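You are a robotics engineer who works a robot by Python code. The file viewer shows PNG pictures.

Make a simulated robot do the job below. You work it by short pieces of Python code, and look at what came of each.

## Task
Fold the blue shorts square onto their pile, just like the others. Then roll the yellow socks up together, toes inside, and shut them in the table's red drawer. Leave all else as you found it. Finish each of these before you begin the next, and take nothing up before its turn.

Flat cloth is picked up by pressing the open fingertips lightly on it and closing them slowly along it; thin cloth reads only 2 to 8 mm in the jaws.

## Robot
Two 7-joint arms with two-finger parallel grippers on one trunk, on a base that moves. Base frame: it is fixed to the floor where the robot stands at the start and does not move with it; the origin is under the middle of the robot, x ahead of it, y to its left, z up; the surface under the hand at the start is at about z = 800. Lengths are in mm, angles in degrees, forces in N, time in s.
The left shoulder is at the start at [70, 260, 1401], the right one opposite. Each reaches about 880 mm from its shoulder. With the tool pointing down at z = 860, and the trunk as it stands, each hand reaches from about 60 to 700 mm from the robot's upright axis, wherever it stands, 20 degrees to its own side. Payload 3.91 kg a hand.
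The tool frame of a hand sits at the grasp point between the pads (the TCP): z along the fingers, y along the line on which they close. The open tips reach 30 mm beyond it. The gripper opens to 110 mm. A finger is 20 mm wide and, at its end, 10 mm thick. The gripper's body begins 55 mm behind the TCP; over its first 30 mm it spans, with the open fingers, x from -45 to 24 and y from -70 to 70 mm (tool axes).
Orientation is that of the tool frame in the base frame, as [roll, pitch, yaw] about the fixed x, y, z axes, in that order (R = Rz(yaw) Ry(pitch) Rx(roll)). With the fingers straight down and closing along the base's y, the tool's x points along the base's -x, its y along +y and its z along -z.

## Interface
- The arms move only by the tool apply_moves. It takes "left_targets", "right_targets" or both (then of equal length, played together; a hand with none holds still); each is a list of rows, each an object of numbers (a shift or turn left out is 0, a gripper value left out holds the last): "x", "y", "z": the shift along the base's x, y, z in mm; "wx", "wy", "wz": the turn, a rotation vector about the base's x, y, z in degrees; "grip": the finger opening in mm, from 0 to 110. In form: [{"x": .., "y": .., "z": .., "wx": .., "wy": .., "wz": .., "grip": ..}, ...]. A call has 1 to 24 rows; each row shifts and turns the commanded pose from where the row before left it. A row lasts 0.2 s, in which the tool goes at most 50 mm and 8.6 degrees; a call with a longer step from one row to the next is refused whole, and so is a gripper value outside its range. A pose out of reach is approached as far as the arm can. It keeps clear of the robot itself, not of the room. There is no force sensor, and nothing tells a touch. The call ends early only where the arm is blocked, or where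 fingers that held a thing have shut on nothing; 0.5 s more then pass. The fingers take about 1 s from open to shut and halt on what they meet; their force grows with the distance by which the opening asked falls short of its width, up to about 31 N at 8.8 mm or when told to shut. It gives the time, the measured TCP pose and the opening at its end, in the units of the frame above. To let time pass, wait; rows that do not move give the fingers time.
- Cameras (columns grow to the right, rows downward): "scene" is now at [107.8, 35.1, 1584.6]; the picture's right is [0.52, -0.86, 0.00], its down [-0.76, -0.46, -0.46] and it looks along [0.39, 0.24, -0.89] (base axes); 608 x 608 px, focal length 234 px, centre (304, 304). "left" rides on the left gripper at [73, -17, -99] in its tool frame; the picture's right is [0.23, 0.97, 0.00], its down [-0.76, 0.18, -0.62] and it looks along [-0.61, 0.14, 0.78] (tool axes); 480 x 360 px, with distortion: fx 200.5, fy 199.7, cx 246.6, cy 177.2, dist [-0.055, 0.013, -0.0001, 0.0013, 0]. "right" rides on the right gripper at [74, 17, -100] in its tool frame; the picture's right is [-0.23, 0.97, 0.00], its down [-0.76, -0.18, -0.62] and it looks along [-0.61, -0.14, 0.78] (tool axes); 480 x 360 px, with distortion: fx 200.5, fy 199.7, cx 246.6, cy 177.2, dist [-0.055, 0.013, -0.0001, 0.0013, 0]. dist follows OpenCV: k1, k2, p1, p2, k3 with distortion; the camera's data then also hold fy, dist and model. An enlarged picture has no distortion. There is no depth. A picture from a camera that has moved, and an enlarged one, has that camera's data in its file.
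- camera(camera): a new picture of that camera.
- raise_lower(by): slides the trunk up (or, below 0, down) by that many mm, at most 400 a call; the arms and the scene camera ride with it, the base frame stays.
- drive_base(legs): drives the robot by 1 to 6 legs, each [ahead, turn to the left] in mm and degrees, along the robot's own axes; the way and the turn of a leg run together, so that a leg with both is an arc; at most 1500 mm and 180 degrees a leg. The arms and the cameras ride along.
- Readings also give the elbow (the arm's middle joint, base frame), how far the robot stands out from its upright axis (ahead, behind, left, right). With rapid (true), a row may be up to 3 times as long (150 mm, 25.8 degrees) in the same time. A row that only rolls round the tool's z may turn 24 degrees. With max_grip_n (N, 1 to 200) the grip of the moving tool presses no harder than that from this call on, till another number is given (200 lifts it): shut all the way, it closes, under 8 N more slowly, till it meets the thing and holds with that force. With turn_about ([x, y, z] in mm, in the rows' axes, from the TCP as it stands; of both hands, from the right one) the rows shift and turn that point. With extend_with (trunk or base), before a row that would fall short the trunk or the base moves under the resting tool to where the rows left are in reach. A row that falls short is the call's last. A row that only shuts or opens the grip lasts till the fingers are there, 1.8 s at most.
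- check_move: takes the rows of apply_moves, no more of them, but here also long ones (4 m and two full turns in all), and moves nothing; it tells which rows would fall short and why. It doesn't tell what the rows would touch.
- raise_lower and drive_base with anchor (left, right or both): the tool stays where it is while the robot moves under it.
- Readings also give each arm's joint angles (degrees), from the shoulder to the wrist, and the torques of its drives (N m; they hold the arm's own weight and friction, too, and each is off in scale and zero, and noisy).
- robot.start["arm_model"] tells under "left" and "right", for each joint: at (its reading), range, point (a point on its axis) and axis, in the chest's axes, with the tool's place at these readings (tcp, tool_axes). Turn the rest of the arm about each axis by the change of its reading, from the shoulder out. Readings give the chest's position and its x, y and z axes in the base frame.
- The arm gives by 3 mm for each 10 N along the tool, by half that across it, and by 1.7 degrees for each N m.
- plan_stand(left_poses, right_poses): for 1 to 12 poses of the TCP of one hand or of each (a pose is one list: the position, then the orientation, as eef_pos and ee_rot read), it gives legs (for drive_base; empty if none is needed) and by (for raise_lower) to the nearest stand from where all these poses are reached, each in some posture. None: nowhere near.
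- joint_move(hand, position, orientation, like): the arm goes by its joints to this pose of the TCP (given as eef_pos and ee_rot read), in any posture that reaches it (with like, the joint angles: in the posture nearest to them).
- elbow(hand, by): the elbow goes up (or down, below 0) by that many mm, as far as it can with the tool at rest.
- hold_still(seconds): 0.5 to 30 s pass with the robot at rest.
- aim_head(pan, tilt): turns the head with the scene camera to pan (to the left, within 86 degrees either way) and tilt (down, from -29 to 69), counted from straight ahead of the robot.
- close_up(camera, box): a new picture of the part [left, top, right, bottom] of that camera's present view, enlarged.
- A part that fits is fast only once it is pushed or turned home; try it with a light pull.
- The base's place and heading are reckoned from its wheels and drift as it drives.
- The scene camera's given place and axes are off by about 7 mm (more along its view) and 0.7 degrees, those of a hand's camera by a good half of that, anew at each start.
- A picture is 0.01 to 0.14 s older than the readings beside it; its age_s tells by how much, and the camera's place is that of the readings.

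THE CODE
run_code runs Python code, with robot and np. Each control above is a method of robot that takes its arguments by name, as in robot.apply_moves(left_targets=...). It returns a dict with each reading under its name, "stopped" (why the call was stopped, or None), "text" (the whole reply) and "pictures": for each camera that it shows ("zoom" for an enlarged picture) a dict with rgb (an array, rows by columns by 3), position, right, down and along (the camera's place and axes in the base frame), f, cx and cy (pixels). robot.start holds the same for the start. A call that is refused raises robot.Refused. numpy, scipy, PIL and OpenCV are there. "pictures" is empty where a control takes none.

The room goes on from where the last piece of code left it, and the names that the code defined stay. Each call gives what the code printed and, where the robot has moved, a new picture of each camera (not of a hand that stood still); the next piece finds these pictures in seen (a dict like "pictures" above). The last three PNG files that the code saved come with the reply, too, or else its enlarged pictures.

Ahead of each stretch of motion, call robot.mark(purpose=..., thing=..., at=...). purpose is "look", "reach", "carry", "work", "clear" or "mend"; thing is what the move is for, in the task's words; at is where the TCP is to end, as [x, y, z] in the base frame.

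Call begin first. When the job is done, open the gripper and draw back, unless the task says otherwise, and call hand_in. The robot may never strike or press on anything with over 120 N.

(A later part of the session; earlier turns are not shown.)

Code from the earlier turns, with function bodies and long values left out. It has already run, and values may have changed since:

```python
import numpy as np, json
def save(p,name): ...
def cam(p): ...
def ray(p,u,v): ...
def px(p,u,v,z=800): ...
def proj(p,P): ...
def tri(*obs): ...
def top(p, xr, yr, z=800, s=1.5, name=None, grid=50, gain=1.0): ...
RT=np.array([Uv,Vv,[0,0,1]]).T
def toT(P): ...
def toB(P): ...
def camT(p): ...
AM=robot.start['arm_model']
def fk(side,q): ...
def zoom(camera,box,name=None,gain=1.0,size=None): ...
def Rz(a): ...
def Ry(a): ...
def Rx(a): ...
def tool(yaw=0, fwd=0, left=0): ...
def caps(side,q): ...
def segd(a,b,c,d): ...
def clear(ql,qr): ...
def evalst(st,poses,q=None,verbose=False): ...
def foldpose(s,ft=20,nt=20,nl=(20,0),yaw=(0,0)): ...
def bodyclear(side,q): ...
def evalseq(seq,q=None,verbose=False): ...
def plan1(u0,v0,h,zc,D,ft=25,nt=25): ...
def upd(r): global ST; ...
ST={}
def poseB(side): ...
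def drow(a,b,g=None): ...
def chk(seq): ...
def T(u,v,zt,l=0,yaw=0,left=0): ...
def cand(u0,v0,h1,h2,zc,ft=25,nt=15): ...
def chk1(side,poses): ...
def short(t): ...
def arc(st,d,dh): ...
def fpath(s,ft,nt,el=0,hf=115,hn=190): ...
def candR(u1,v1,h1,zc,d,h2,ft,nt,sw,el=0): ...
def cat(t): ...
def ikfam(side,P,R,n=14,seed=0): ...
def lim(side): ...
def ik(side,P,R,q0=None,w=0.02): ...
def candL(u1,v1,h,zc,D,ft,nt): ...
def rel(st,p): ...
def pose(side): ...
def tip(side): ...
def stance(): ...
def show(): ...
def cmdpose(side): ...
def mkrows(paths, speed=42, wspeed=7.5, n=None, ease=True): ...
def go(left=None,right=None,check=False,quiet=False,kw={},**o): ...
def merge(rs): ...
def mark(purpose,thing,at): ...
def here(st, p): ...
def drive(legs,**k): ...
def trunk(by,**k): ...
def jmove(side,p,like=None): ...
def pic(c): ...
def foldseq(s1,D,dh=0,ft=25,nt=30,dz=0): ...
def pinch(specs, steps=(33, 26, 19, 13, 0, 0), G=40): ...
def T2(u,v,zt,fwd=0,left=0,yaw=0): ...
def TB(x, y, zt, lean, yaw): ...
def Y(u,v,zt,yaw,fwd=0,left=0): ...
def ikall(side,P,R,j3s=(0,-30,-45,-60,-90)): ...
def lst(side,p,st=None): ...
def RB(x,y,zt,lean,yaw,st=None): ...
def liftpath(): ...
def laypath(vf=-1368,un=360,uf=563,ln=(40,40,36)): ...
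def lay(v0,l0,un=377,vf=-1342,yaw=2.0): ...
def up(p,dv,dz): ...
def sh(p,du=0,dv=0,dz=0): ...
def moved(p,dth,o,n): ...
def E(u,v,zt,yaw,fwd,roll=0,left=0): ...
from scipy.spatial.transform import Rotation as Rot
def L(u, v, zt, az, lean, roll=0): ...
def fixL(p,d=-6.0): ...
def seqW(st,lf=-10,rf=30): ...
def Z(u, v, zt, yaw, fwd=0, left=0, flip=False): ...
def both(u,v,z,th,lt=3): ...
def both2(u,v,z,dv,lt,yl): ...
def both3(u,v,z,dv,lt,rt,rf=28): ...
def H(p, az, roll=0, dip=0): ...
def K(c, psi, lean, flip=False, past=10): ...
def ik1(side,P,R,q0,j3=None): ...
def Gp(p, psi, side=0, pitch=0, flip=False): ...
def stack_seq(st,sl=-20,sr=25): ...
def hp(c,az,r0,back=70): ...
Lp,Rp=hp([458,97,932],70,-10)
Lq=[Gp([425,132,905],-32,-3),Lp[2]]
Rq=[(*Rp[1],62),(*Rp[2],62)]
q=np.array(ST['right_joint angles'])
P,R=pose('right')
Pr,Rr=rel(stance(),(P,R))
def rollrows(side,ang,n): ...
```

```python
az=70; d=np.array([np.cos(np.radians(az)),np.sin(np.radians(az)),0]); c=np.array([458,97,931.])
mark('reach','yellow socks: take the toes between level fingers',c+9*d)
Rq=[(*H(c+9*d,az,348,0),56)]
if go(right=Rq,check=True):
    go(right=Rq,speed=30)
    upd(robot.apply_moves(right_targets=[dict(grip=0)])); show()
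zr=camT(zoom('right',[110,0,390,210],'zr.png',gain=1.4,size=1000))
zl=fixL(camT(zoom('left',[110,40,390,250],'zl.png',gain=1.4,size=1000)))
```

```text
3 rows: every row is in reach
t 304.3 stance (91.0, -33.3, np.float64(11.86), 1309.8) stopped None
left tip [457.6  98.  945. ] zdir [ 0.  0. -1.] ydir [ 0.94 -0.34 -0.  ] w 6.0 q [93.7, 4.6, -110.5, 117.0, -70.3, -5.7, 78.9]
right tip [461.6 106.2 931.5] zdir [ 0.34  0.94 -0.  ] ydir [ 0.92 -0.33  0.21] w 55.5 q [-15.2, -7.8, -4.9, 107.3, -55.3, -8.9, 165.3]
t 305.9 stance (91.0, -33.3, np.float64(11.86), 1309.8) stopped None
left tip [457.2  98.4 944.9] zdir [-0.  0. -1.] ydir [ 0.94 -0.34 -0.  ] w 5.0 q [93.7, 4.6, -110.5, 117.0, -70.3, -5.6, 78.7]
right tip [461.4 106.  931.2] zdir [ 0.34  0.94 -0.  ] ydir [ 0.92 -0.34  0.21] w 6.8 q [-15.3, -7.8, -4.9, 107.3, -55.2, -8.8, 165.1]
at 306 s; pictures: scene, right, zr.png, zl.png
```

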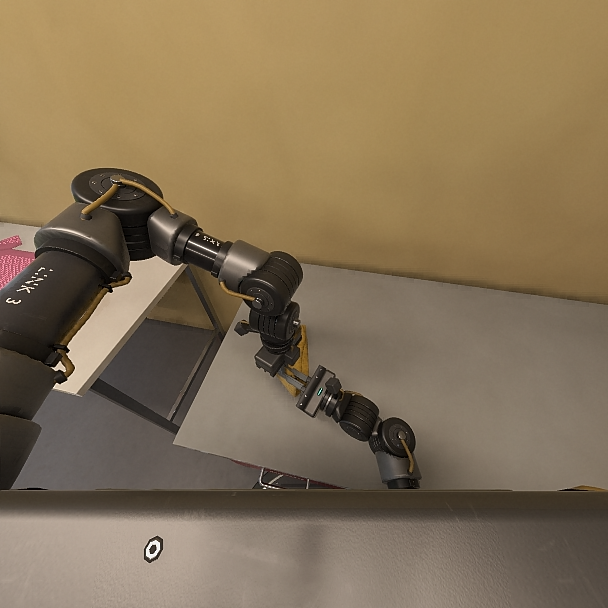

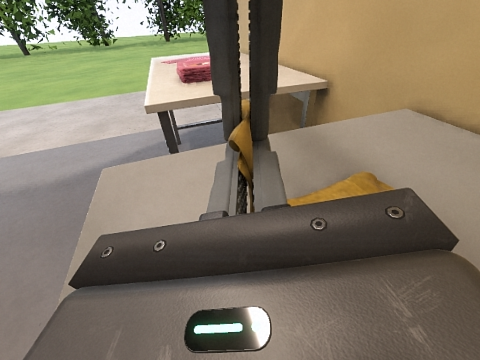

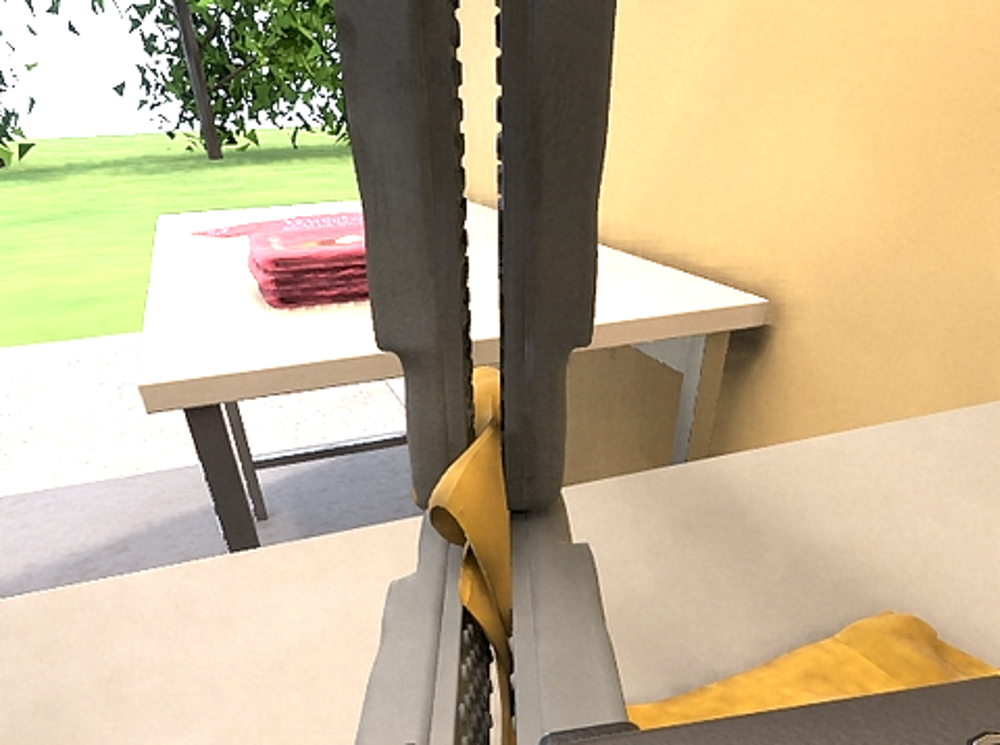

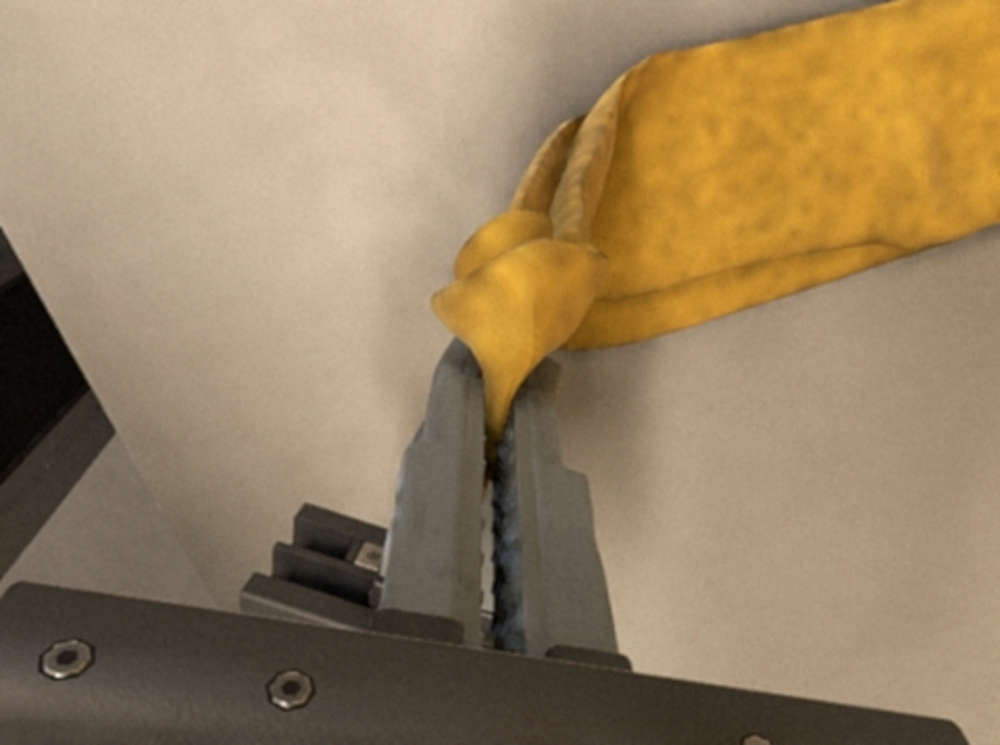

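```python
upd(robot.apply_moves(left_targets=[dict(grip=22)]))
mark('work','yellow socks: roll up from the toes',(463,99,931))
Lq=[(*Gp([464,114,975],-20,-3),30),(*H([485,190,975],-100,178,62),50),(*H([490,205,945],-96,120,25),50)]
Rq=[H([461,105.5,931],70,335),H([462,102,931],74,258),H([463,99,931],79,180)]
if go(left=Lq,right=Rq,check=True): go(left=Lq,right=Rq,wspeed=8.4,ease=False)
zl=fixL(camT(zoom('left',[60,20,420,290],'zl.png',gain=1.4,size=1000)))
zs=camT(zoom('scene',[225,300,365,440],'zs.png',gain=1.5,size=900))
```

```text
26 rows: every row is in reach
t 311.8 stance (91.0, -33.3, np.float64(11.86), 1310.4) stopped None
left tip [488.9 205.  944.7] zdir [-0.1  -0.9  -0.43] ydir [ 0.54  0.31 -0.78] w 50.2 q [64.8, 47.7, -92.1, 92.0, -40.7, 41.7, 90.2]
right tip [463.   99.8 930.8] zdir [ 0.19  0.98 -0.  ] ydir [-0.98  0.19  0.01] w 6.5 q [-5.0, 11.6, -24.8, 106.0, -40.7, 0.4, 10.9]
at 312 s; pictures: scene, right, left, zl.png, zs.png
```

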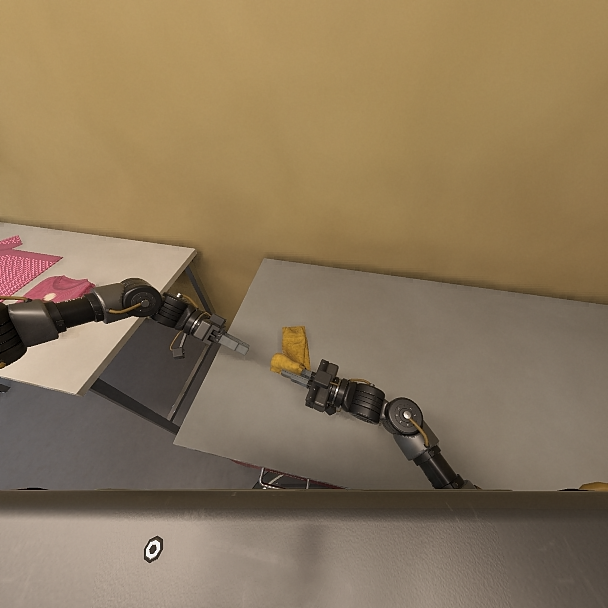

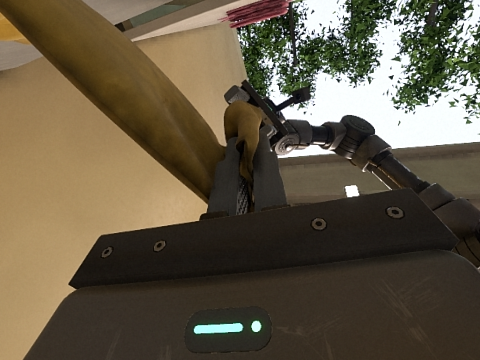

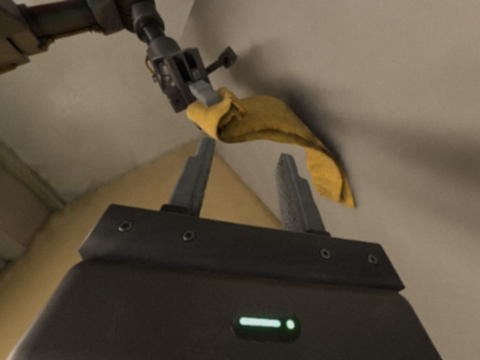

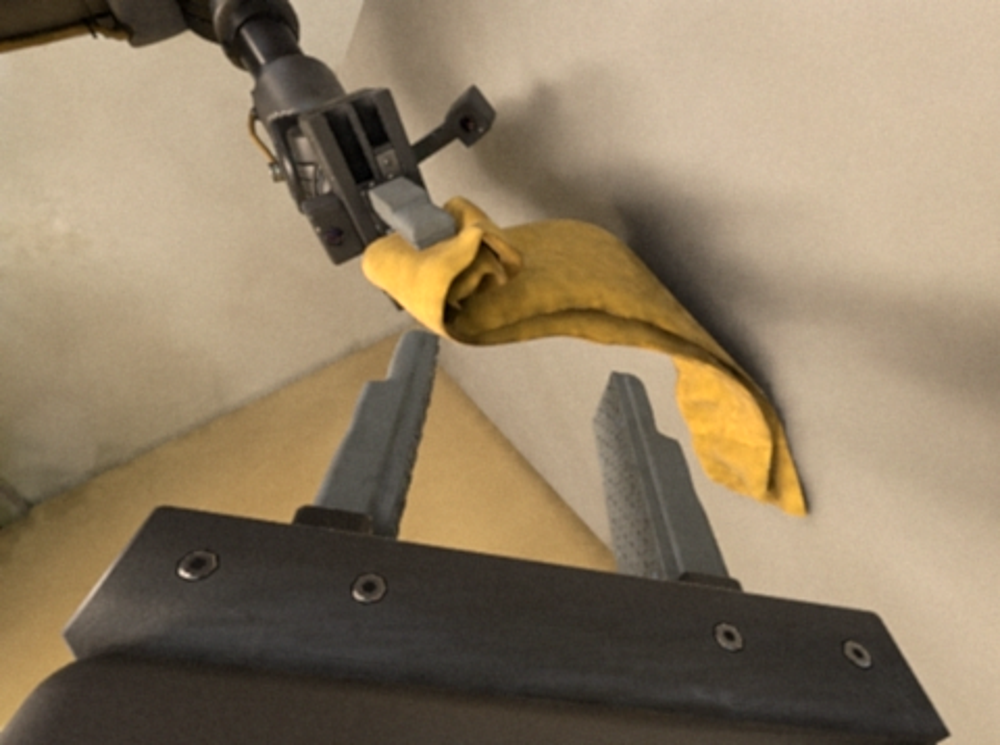

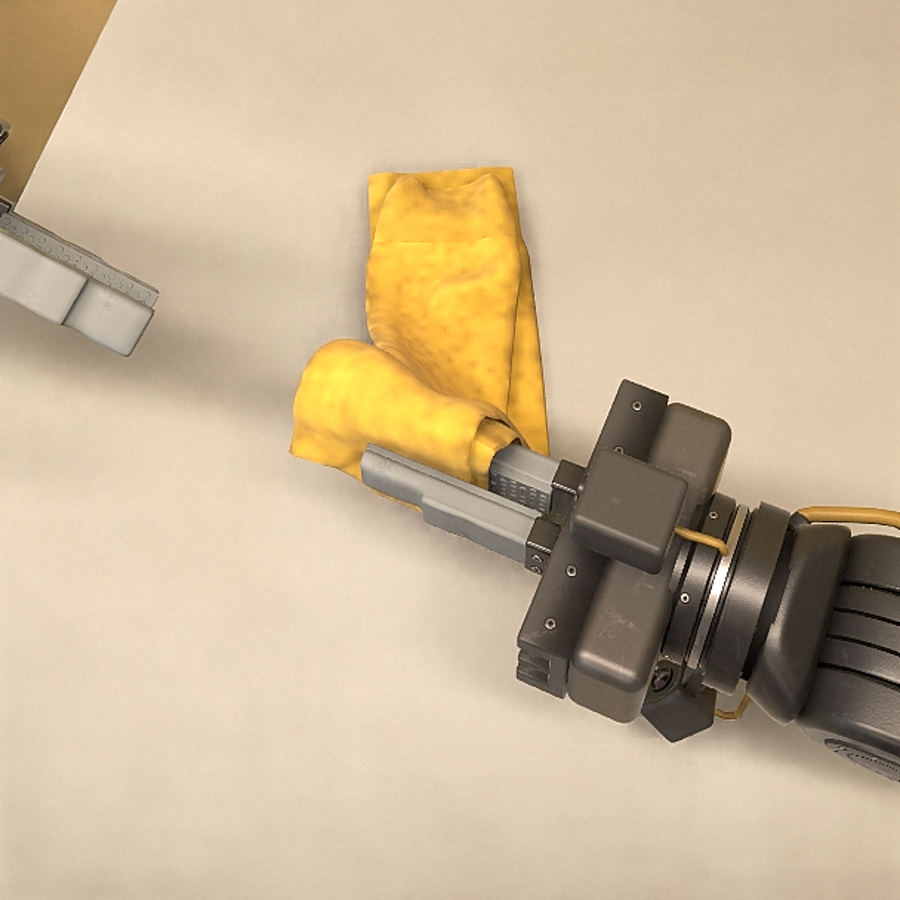

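```python
k9=608/900
for n,a in(('cuffL',(370,173)),('cuffR',(513,168)),('legR',(548,450)),('legL',(368,330))): print(n,px(zs,a[0]*k9,a[1]*k9,804))
for n,a in(('roll left near',(292,452)),('roll left far',(310,355)),('roll right',(490,440))): print(n,px(zs,a[0]*k9,a[1]*k9,940))
```

```text
cuffL [676.  171.2 804. ]
cuffR [696.3  92.5 804. ]
legR [534.3  40.7 804. ]
legL [579.9 145.8 804. ]
roll left near [451.7 131.9 940. ]
roll left far [494.3 137.3 940. ]
roll right [473.1  55.4 940. ]
at 312 s; pictures: none, as the robot has not moved
```

```python
mark('work','yellow socks: roll up from the toes',(466,96,931))
for rend in(-25,-12,0):
  for lr in (0,12,25):
    Lq=[(*H([470,205,938],-90,65,8),56),(*H([460,190,931],-85,lr,0),56)]
    Rq=[H([465,97,931],87,85),H([466,96,931],95,rend)]
    print(rend,lr,end=' '); ok=go(left=Lq,right=Rq,check=True)
    if ok: break
  if ok: break
if ok:
    go(left=Lq,right=Rq,wspeed=8.4,ease=False)
    zl=fixL(camT(zoom('left',[90,0,390,225],'zl.png',gain=1.4,size=1000)))
    zr=camT(zoom('right',[90,20,390,245],'zr.png',gain=1.4,size=1000))
    zs=camT(zoom('scene',[235,310,355,430],'zs.png',gain=1.5,size=900))
```

```text
-25 0 31 rows: left hand would fall short: row 15, 16 (row 15: joint 5, 7 at its end (1 is at the shoulder); short by 3.0 mm and 5.0 degrees; another posture of the arm reaches the last pose; with extend_with the robot looks for a place from which the rows are in reach)
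-25 12 31 rows: every row is in reach
t 318.3 stance (91.0, -33.3, np.float64(11.86), 1310.9) stopped None
left tip [459.1 190.2 930.6] zdir [ 0.08 -1.    0.  ] ydir [-0.97 -0.08 -0.21] w 56.2 q [22.6, 36.5, -33.0, 79.5, -74.0, 42.8, 172.1]
right tip [465.3  96.7 930.7] zdir [-0.09  1.    0.  ] ydir [0.9  0.08 0.42] w 6.5 q [26.5, 31.7, -71.0, 100.2, -11.1, 18.6, -172.6]
at 318 s; pictures: scene, right, left, zl.png, zr.png, zs.png
```

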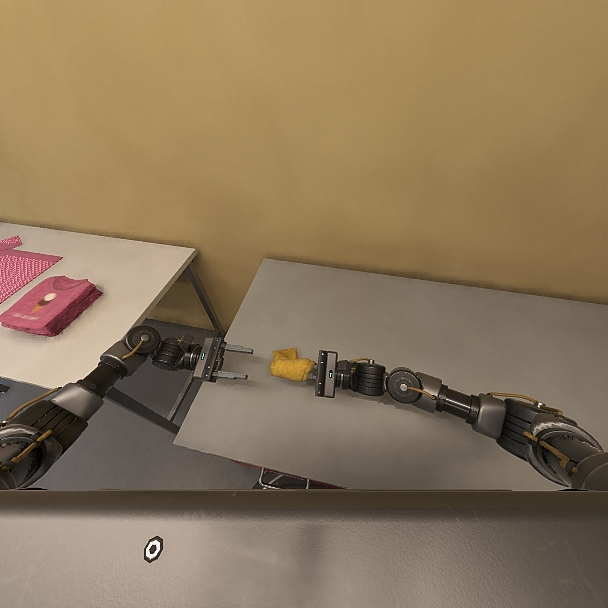

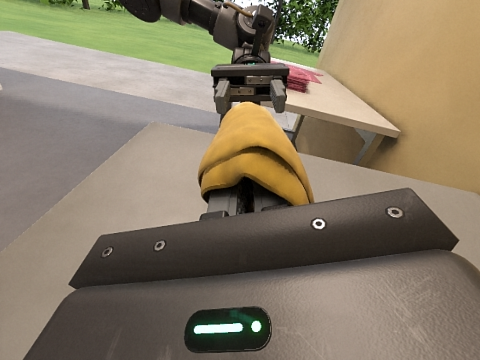

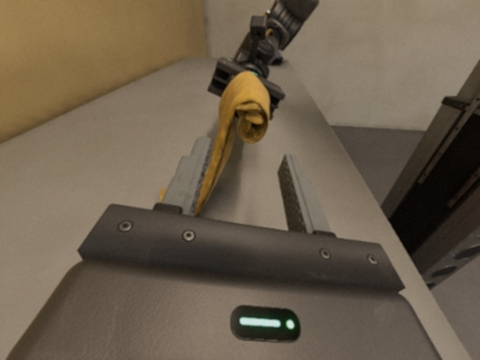

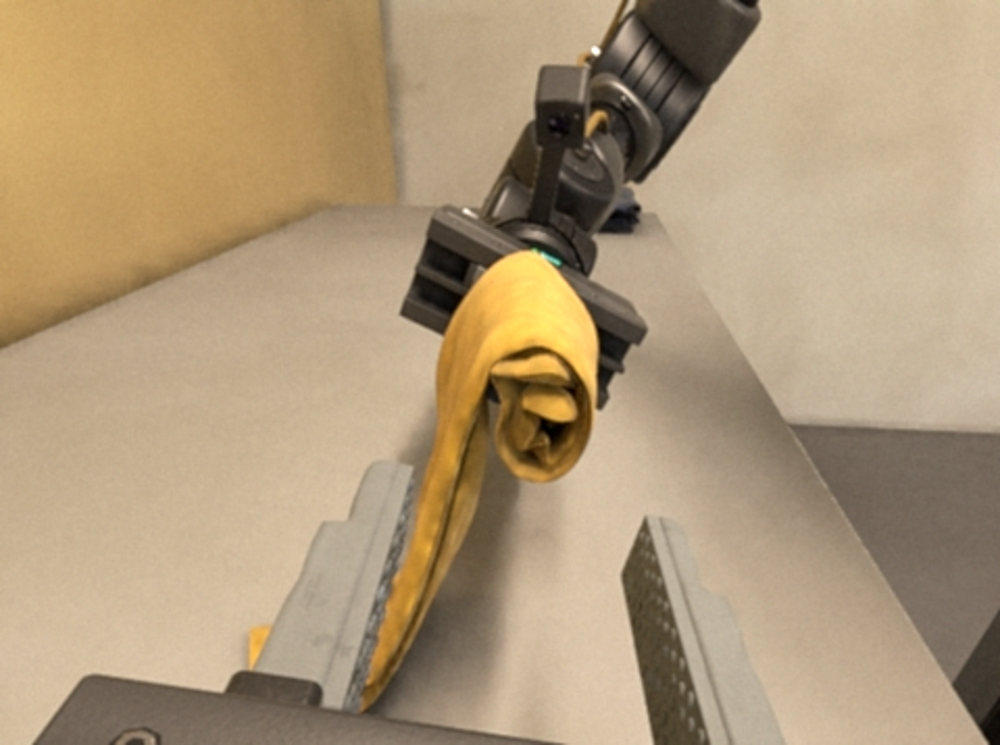

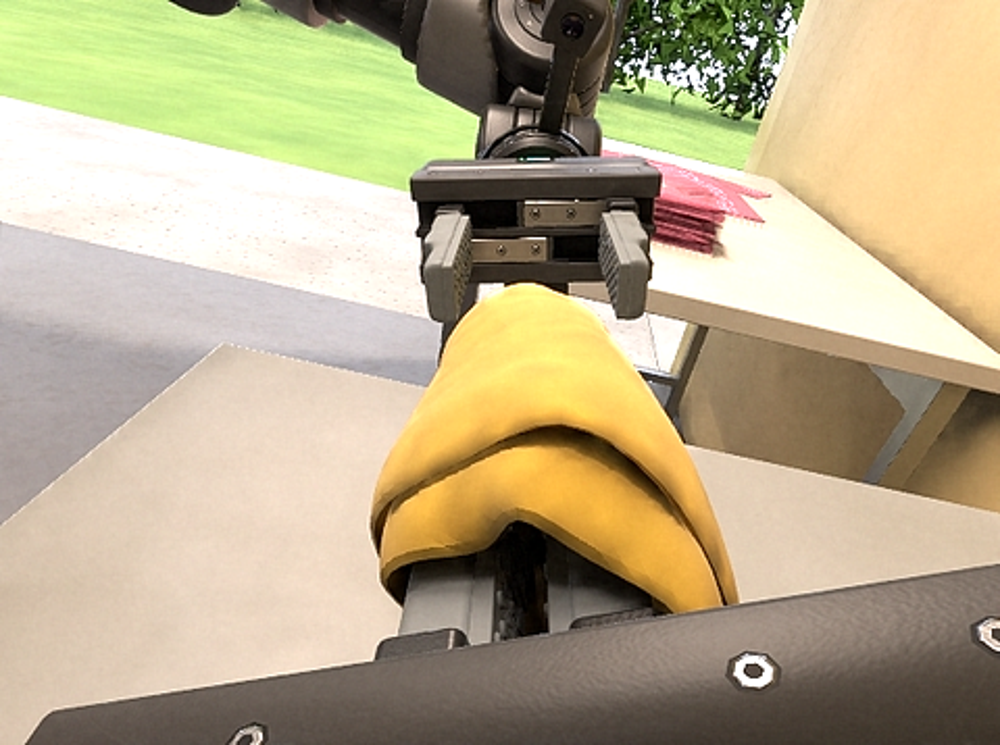

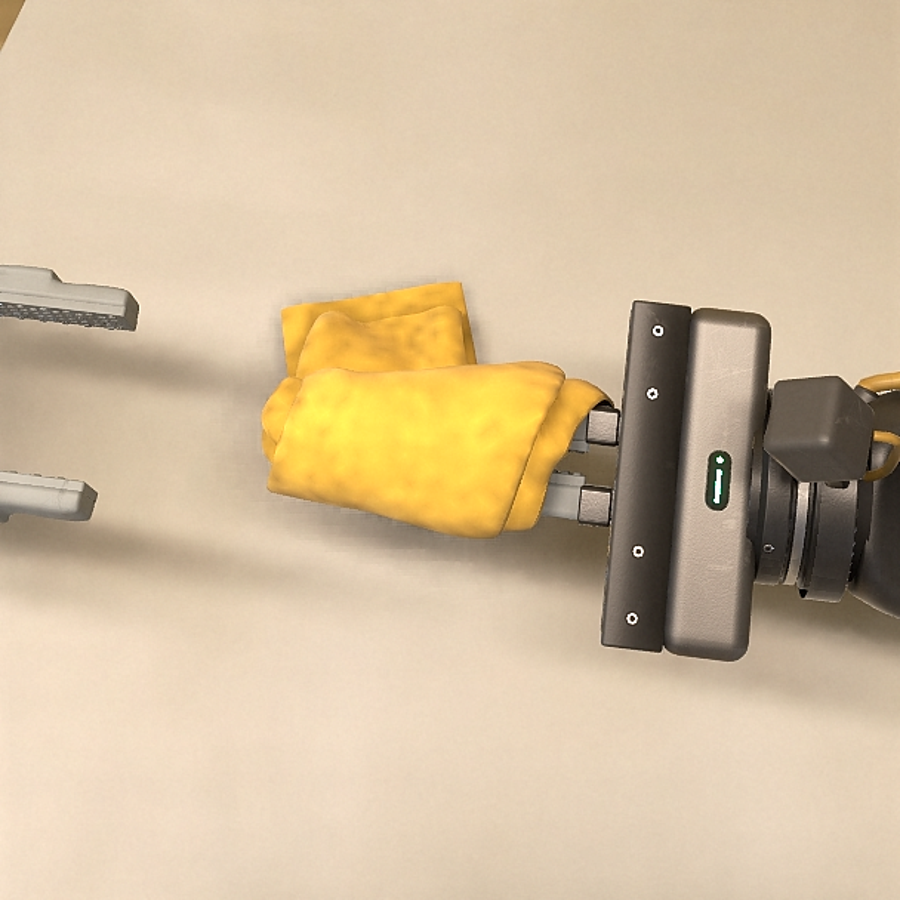

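```python
print('tips in scene',proj(zs,np.array([tip('right'),tip('left')]))/k9)
for n,a in(('left end near',(270,490)),('left end far',(300,378)),('core end',(262,420)),('right near',(505,535)),('right far',(563,372))): print(n,px(zs,a[0]*k9,a[1]*k9,932))
print('end centre',tri((zl,545*.48,415*.48),(zs,278*k9,432*k9)))
for n,a in(('top',(540,348)),('bottom',(543,480)),('near',(595,410)),('far',(470,400))):
    o,dd=ray(zl,a[0]*.48,a[1]*.48); print(n,np.round(o+dd*(128-o[1])/dd[1],1))
for n,a in(('cuffL',(283,308)),('cuffR',(462,283))): print(n,px(zs,a[0]*k9,a[1]*k9,804))
```

```text
tips in scene [[377.03242256 447.91249763]
 [117.46900768 412.3228183 ]]
left end near [442.3 128.5 932. ]
left end far [484.6 130.3 932. ]
core end [466.4 138.8 932. ]
right near [443.7  46.2 932. ]
right far [506.5  38.5 932. ]
end centre (array([460.1, 131.9, 932.8]), [2.6, 2.6])
top [460.  128.  950.4]
bottom [457.7 128.  907.4]
near [442.5 128.  932.4]
far [481.3 128.  933.7]
cuffL [574.5 177.6 804. ]
cuffR [603.6 101.7 804. ]
at 318 s; pictures: none, as the robot has not moved
```

```python
mark('reach','yellow socks: free end of the roll',(465,101,931))
Lq=[(*H([462,152,931],-85,13,0),64),(*H([465.3,101,931],-85,13,0),64)]
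if go(left=Lq,check=True):
    go(left=Lq,speed=30)
    upd(robot.apply_moves(left_targets=[dict(grip=0)])); show()
zl=fixL(camT(zoom('left',[130,40,370,220],'zl.png',gain=1.4,size=1000)))
zs=camT(zoom('scene',[235,310,355,430],'zs.png',gain=1.5,size=900))
```

```text
3 rows: every row is in reach
t 319.7 stance (91.0, -33.3, np.float64(11.86), 1310.5) stopped None
left tip [465.2 101.7 929.2] zdir [ 0.08 -1.    0.  ] ydir [-0.97 -0.08 -0.22] w 64.2 q [16.1, 20.3, -16.7, 82.8, -83.7, 23.2, 172.6]
right tip [465.7  96.8 930.7] zdir [-0.09  1.    0.  ] ydir [0.9  0.08 0.42] w 6.5 q [26.5, 31.8, -70.9, 100.2, -11.1, 18.5, -172.5]
t 321.6 stance (91.0, -33.3, np.float64(11.86), 1310.5) stopped None
left tip [464.6 102.4 929.2] zdir [ 0.08 -1.    0.  ] ydir [-0.97 -0.08 -0.23] w 10.5 q [16.1, 20.5, -16.8, 82.8, -83.8, 23.4, 172.4]
right tip [466.3  95.7 931.2] zdir [-0.09  1.    0.  ] ydir [0.91 0.08 0.42] w 6.5 q [26.4, 31.9, -70.8, 100.3, -11.1, 18.6, -172.3]
at 322 s; pictures: scene, left, zl.png, zs.png
```

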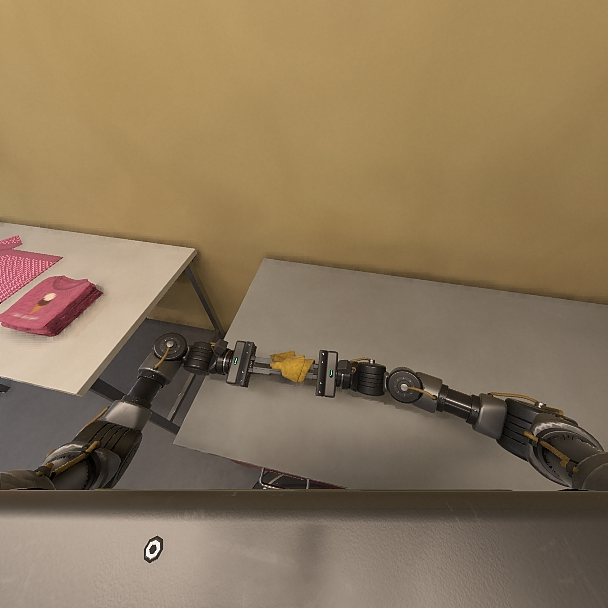

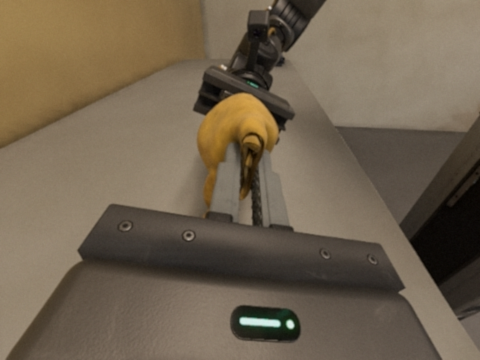

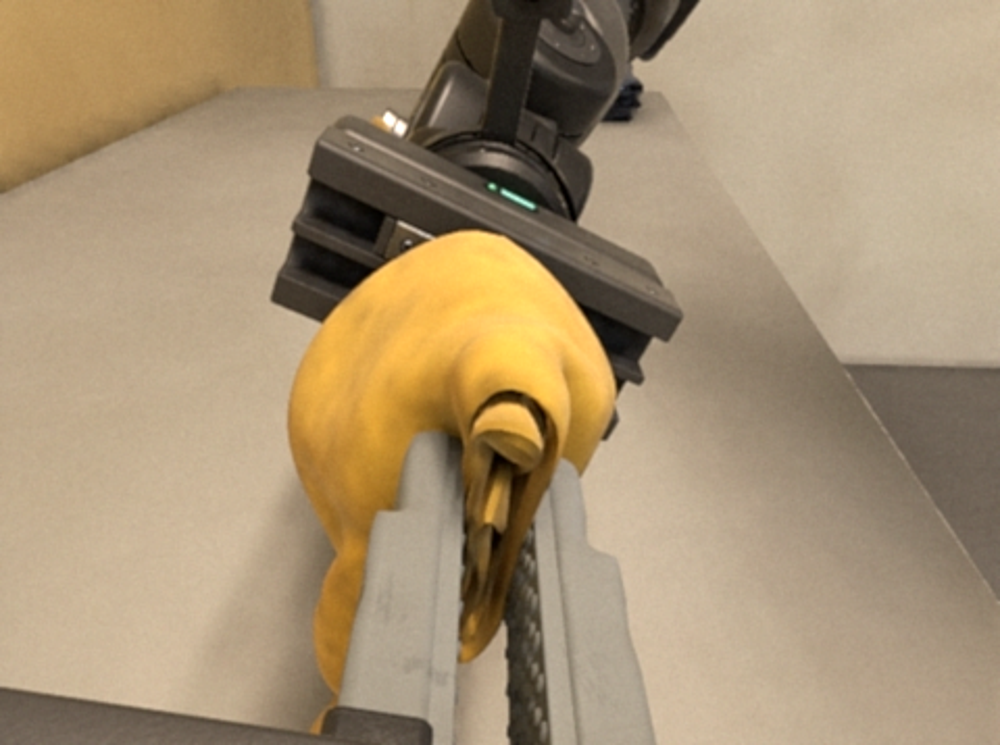

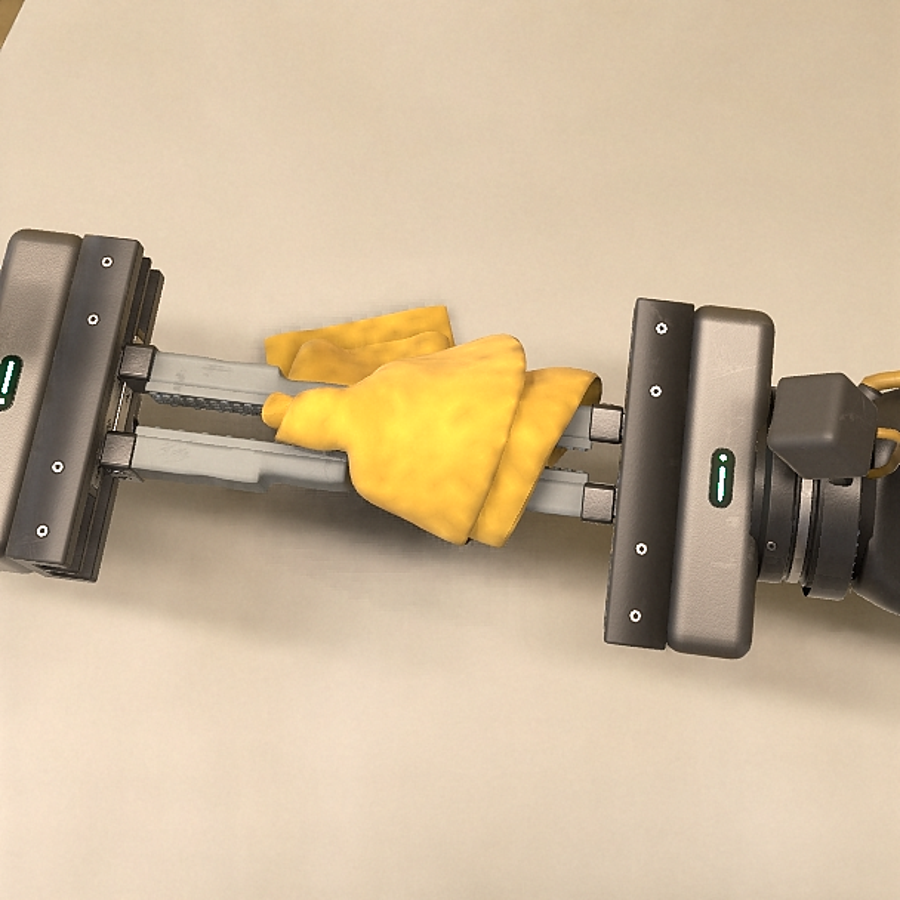

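```python
mark('clear','yellow socks: fingers out of the core',(475,-15,931))
upd(robot.apply_moves(right_targets=[dict(grip=12)]))
d=np.array([np.cos(np.radians(95)),np.sin(np.radians(95)),0]); c=np.array([466,96,931.])
go(right=[(*H(c-40*d,95,-24),12),(*H(c-105*d,95,-22),12)],speed=22)
zr=camT(zoom('right',[110,0,390,210],'zr.png',gain=1.4,size=1000))
zl=fixL(camT(zoom('left',[130,40,370,220],'zl.png',gain=1.4,size=1000)))
zs=camT(zoom('scene',[235,310,355,430],'zs.png',gain=1.5,size=900))
```

```text
t 324.0 stance (91.0, -33.3, np.float64(11.86), 1310.5) stopped None
left tip [465.5 101.4 929.4] zdir [ 0.08 -1.    0.  ] ydir [-0.97 -0.08 -0.22] w 10.2 q [16.2, 20.4, -16.8, 82.7, -83.7, 23.4, 172.5]
right tip [474.8  -8.1 931.2] zdir [-0.09  1.   -0.  ] ydir [0.92 0.08 0.38] w 11.5 q [23.5, 45.5, -68.5, 104.4, -10.8, 28.2, -169.2]
at 324 s; pictures: scene, right, zr.png, zl.png, zs.png
```

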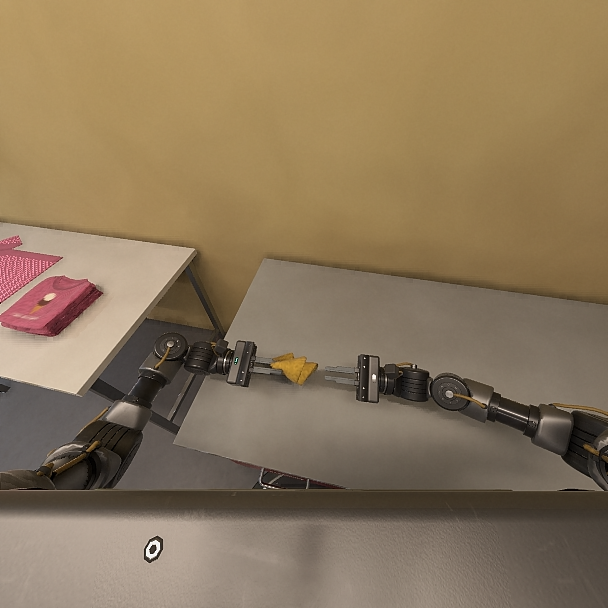

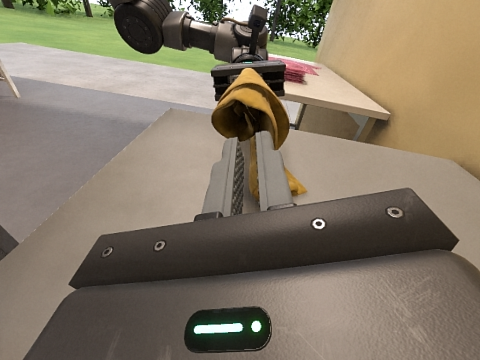

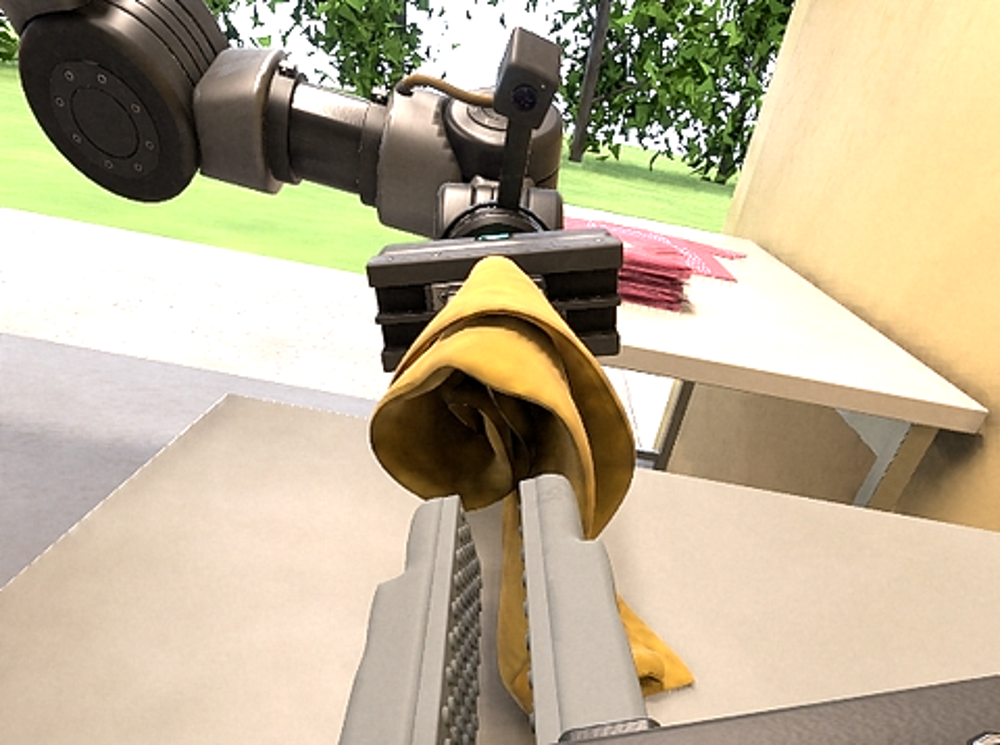

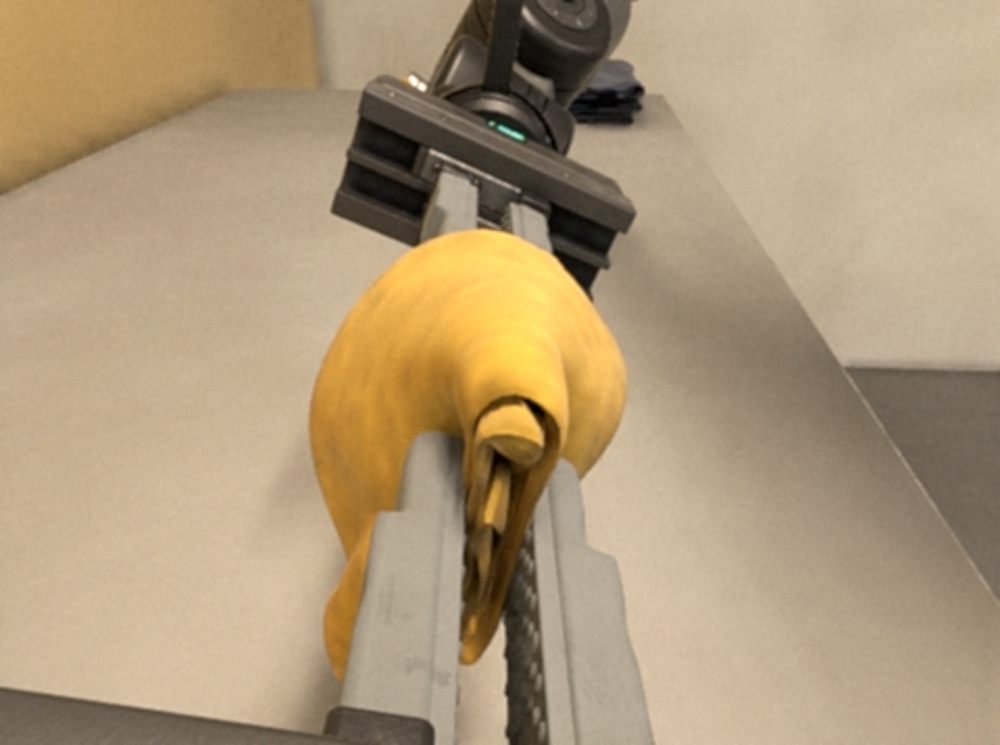

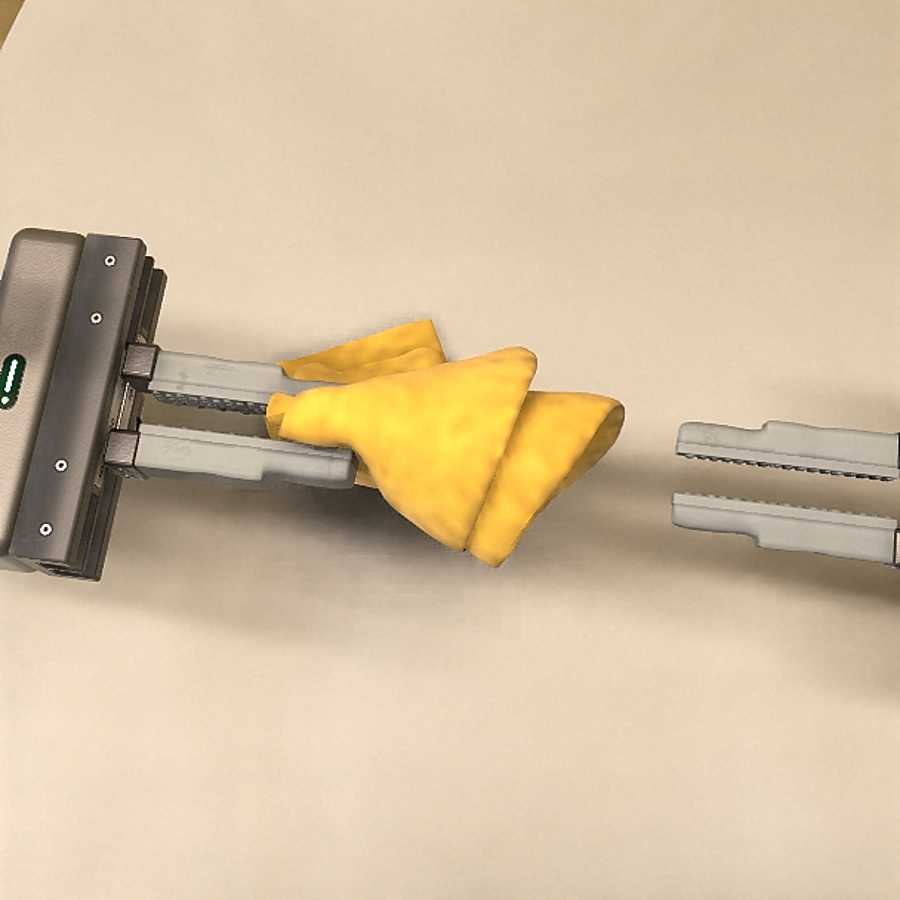

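```python
mark('work','yellow socks: roll up the legs',(462,118,931))
Lq=[H([464,108,931],-80,100),H([462,116,931],-76,190)]
if go(left=Lq,check=True): go(left=Lq,wspeed=8.4,ease=False)
zr=camT(zoom('right',[110,0,390,210],'zr.png',gain=1.4,size=1000))
zl=fixL(camT(zoom('left',[100,20,400,245],'zl.png',gain=1.6,size=1000)))
zs=camT(zoom('scene',[225,310,345,430],'zs.png',gain=1.5,size=900))
```

```text
27 rows: every row is in reach
t 328.8 stance (91.0, -33.3, np.float64(11.86), 1310.9) stopped None
left tip [461.9 116.  930.6] zdir [ 0.24 -0.97 -0.  ] ydir [0.96 0.24 0.18] w 9.8 q [16.5, 39.1, -44.8, 97.7, -39.2, 32.4, 14.0]
right tip [474.8  -7.8 931.1] zdir [-0.09  1.   -0.  ] ydir [0.92 0.08 0.38] w 11.5 q [23.5, 45.5, -68.5, 104.2, -10.8, 28.3, -169.3]
at 330 s; pictures: scene, left, zr.png, zl.png, zs.png
```

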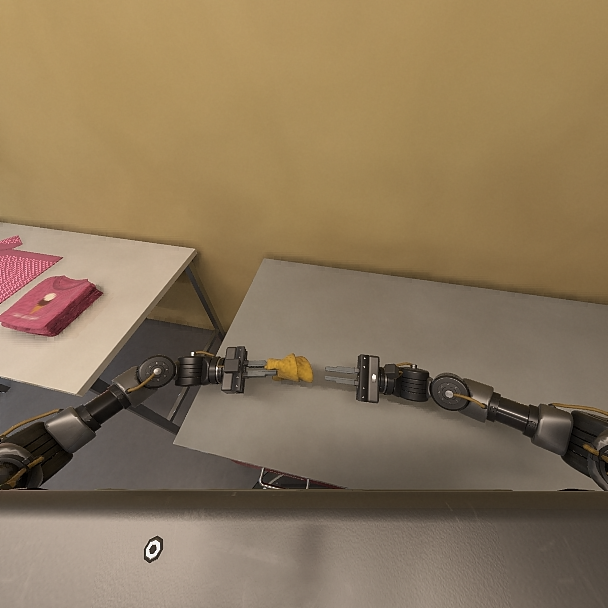

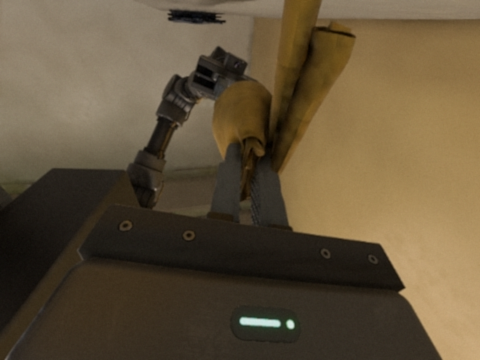

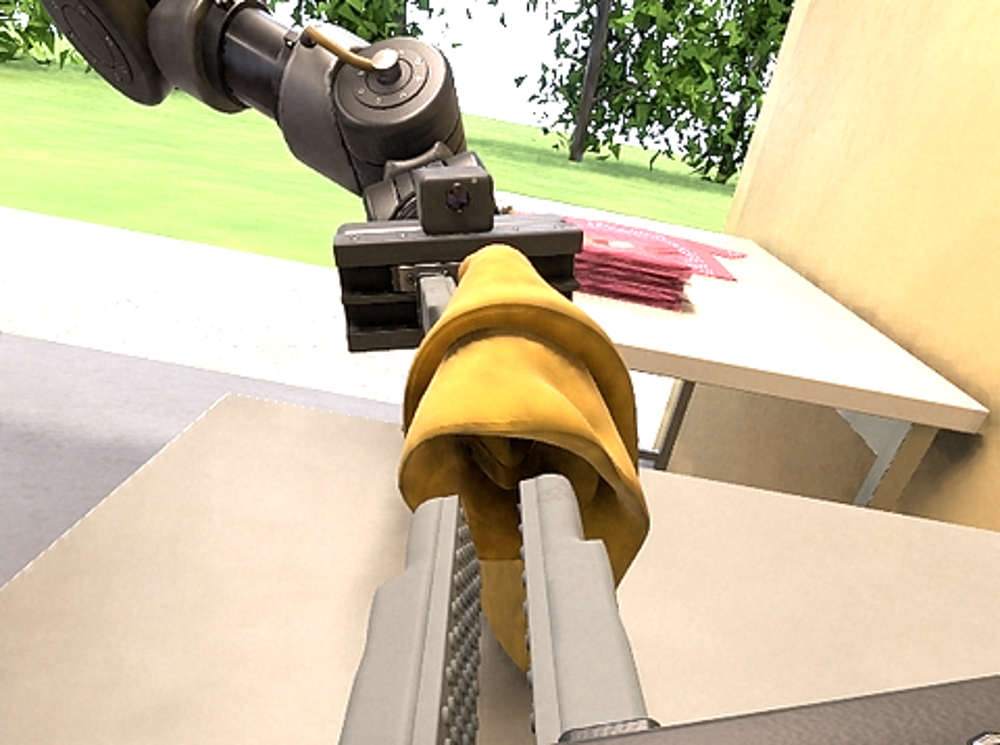

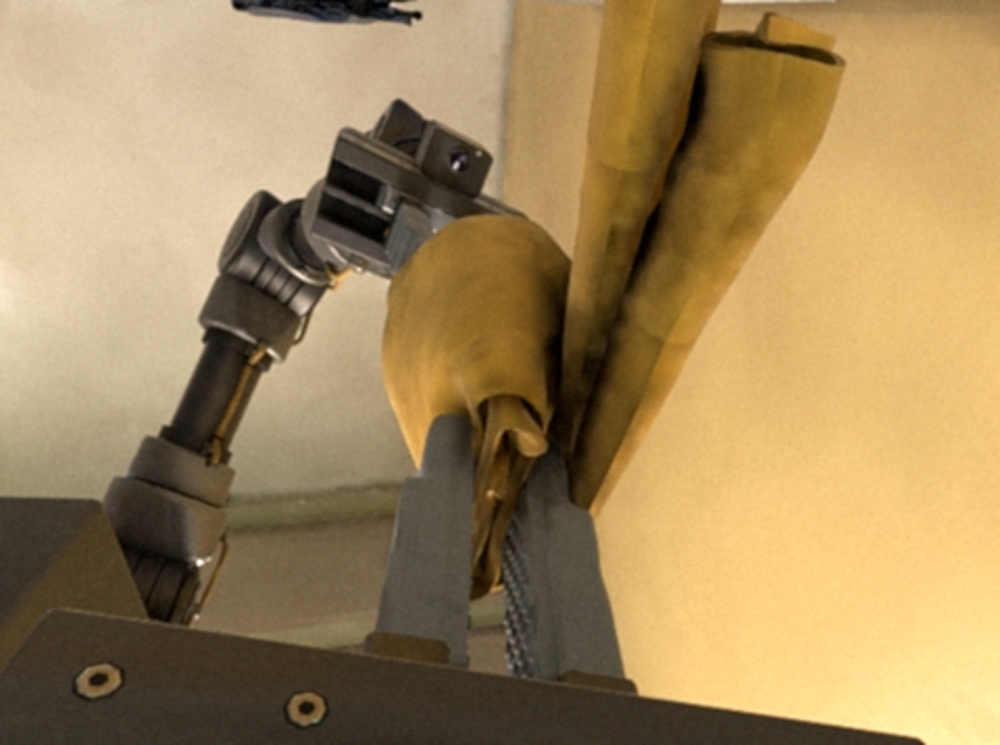

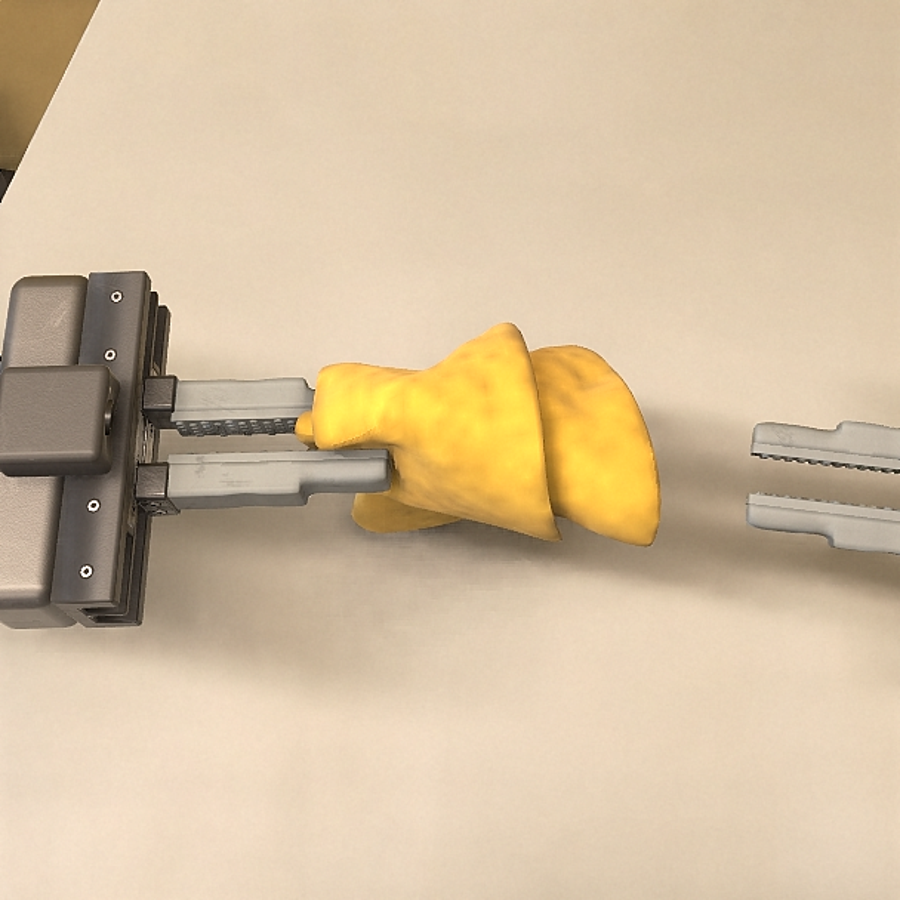

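```python
Lq=[H([462,116,931],-78,275),H([462,116,931],-80,360)]
if go(left=Lq,check=True): go(left=Lq,wspeed=8.4,ease=False)
zr=camT(zoom('right',[130,20,370,200],'zr.png',gain=1.4,size=1000))
zl=fixL(camT(zoom('left',[120,50,380,245],'zl.png',gain=1.6,size=1000)))
zs=camT(zoom('scene',[225,310,345,430],'zs.png',gain=1.5,size=900))
```

```text
26 rows: every row is in reach
t 334.4 stance (91.0, -33.3, np.float64(11.86), 1310.8) stopped None
left tip [460.8 115.2 930.7] zdir [ 0.17 -0.99  0.01] ydir [-0.99 -0.17 -0.  ] w 9.5 q [33.2, 44.8, -74.9, 96.4, -15.7, 40.1, -146.1]
right tip [474.8  -7.9 931.1] zdir [-0.09  1.   -0.  ] ydir [0.92 0.08 0.38] w 11.5 q [23.5, 45.5, -68.5, 104.2, -10.8, 28.3, -169.3]
at 334 s; pictures: scene, left, zr.png, zl.png, zs.png
```

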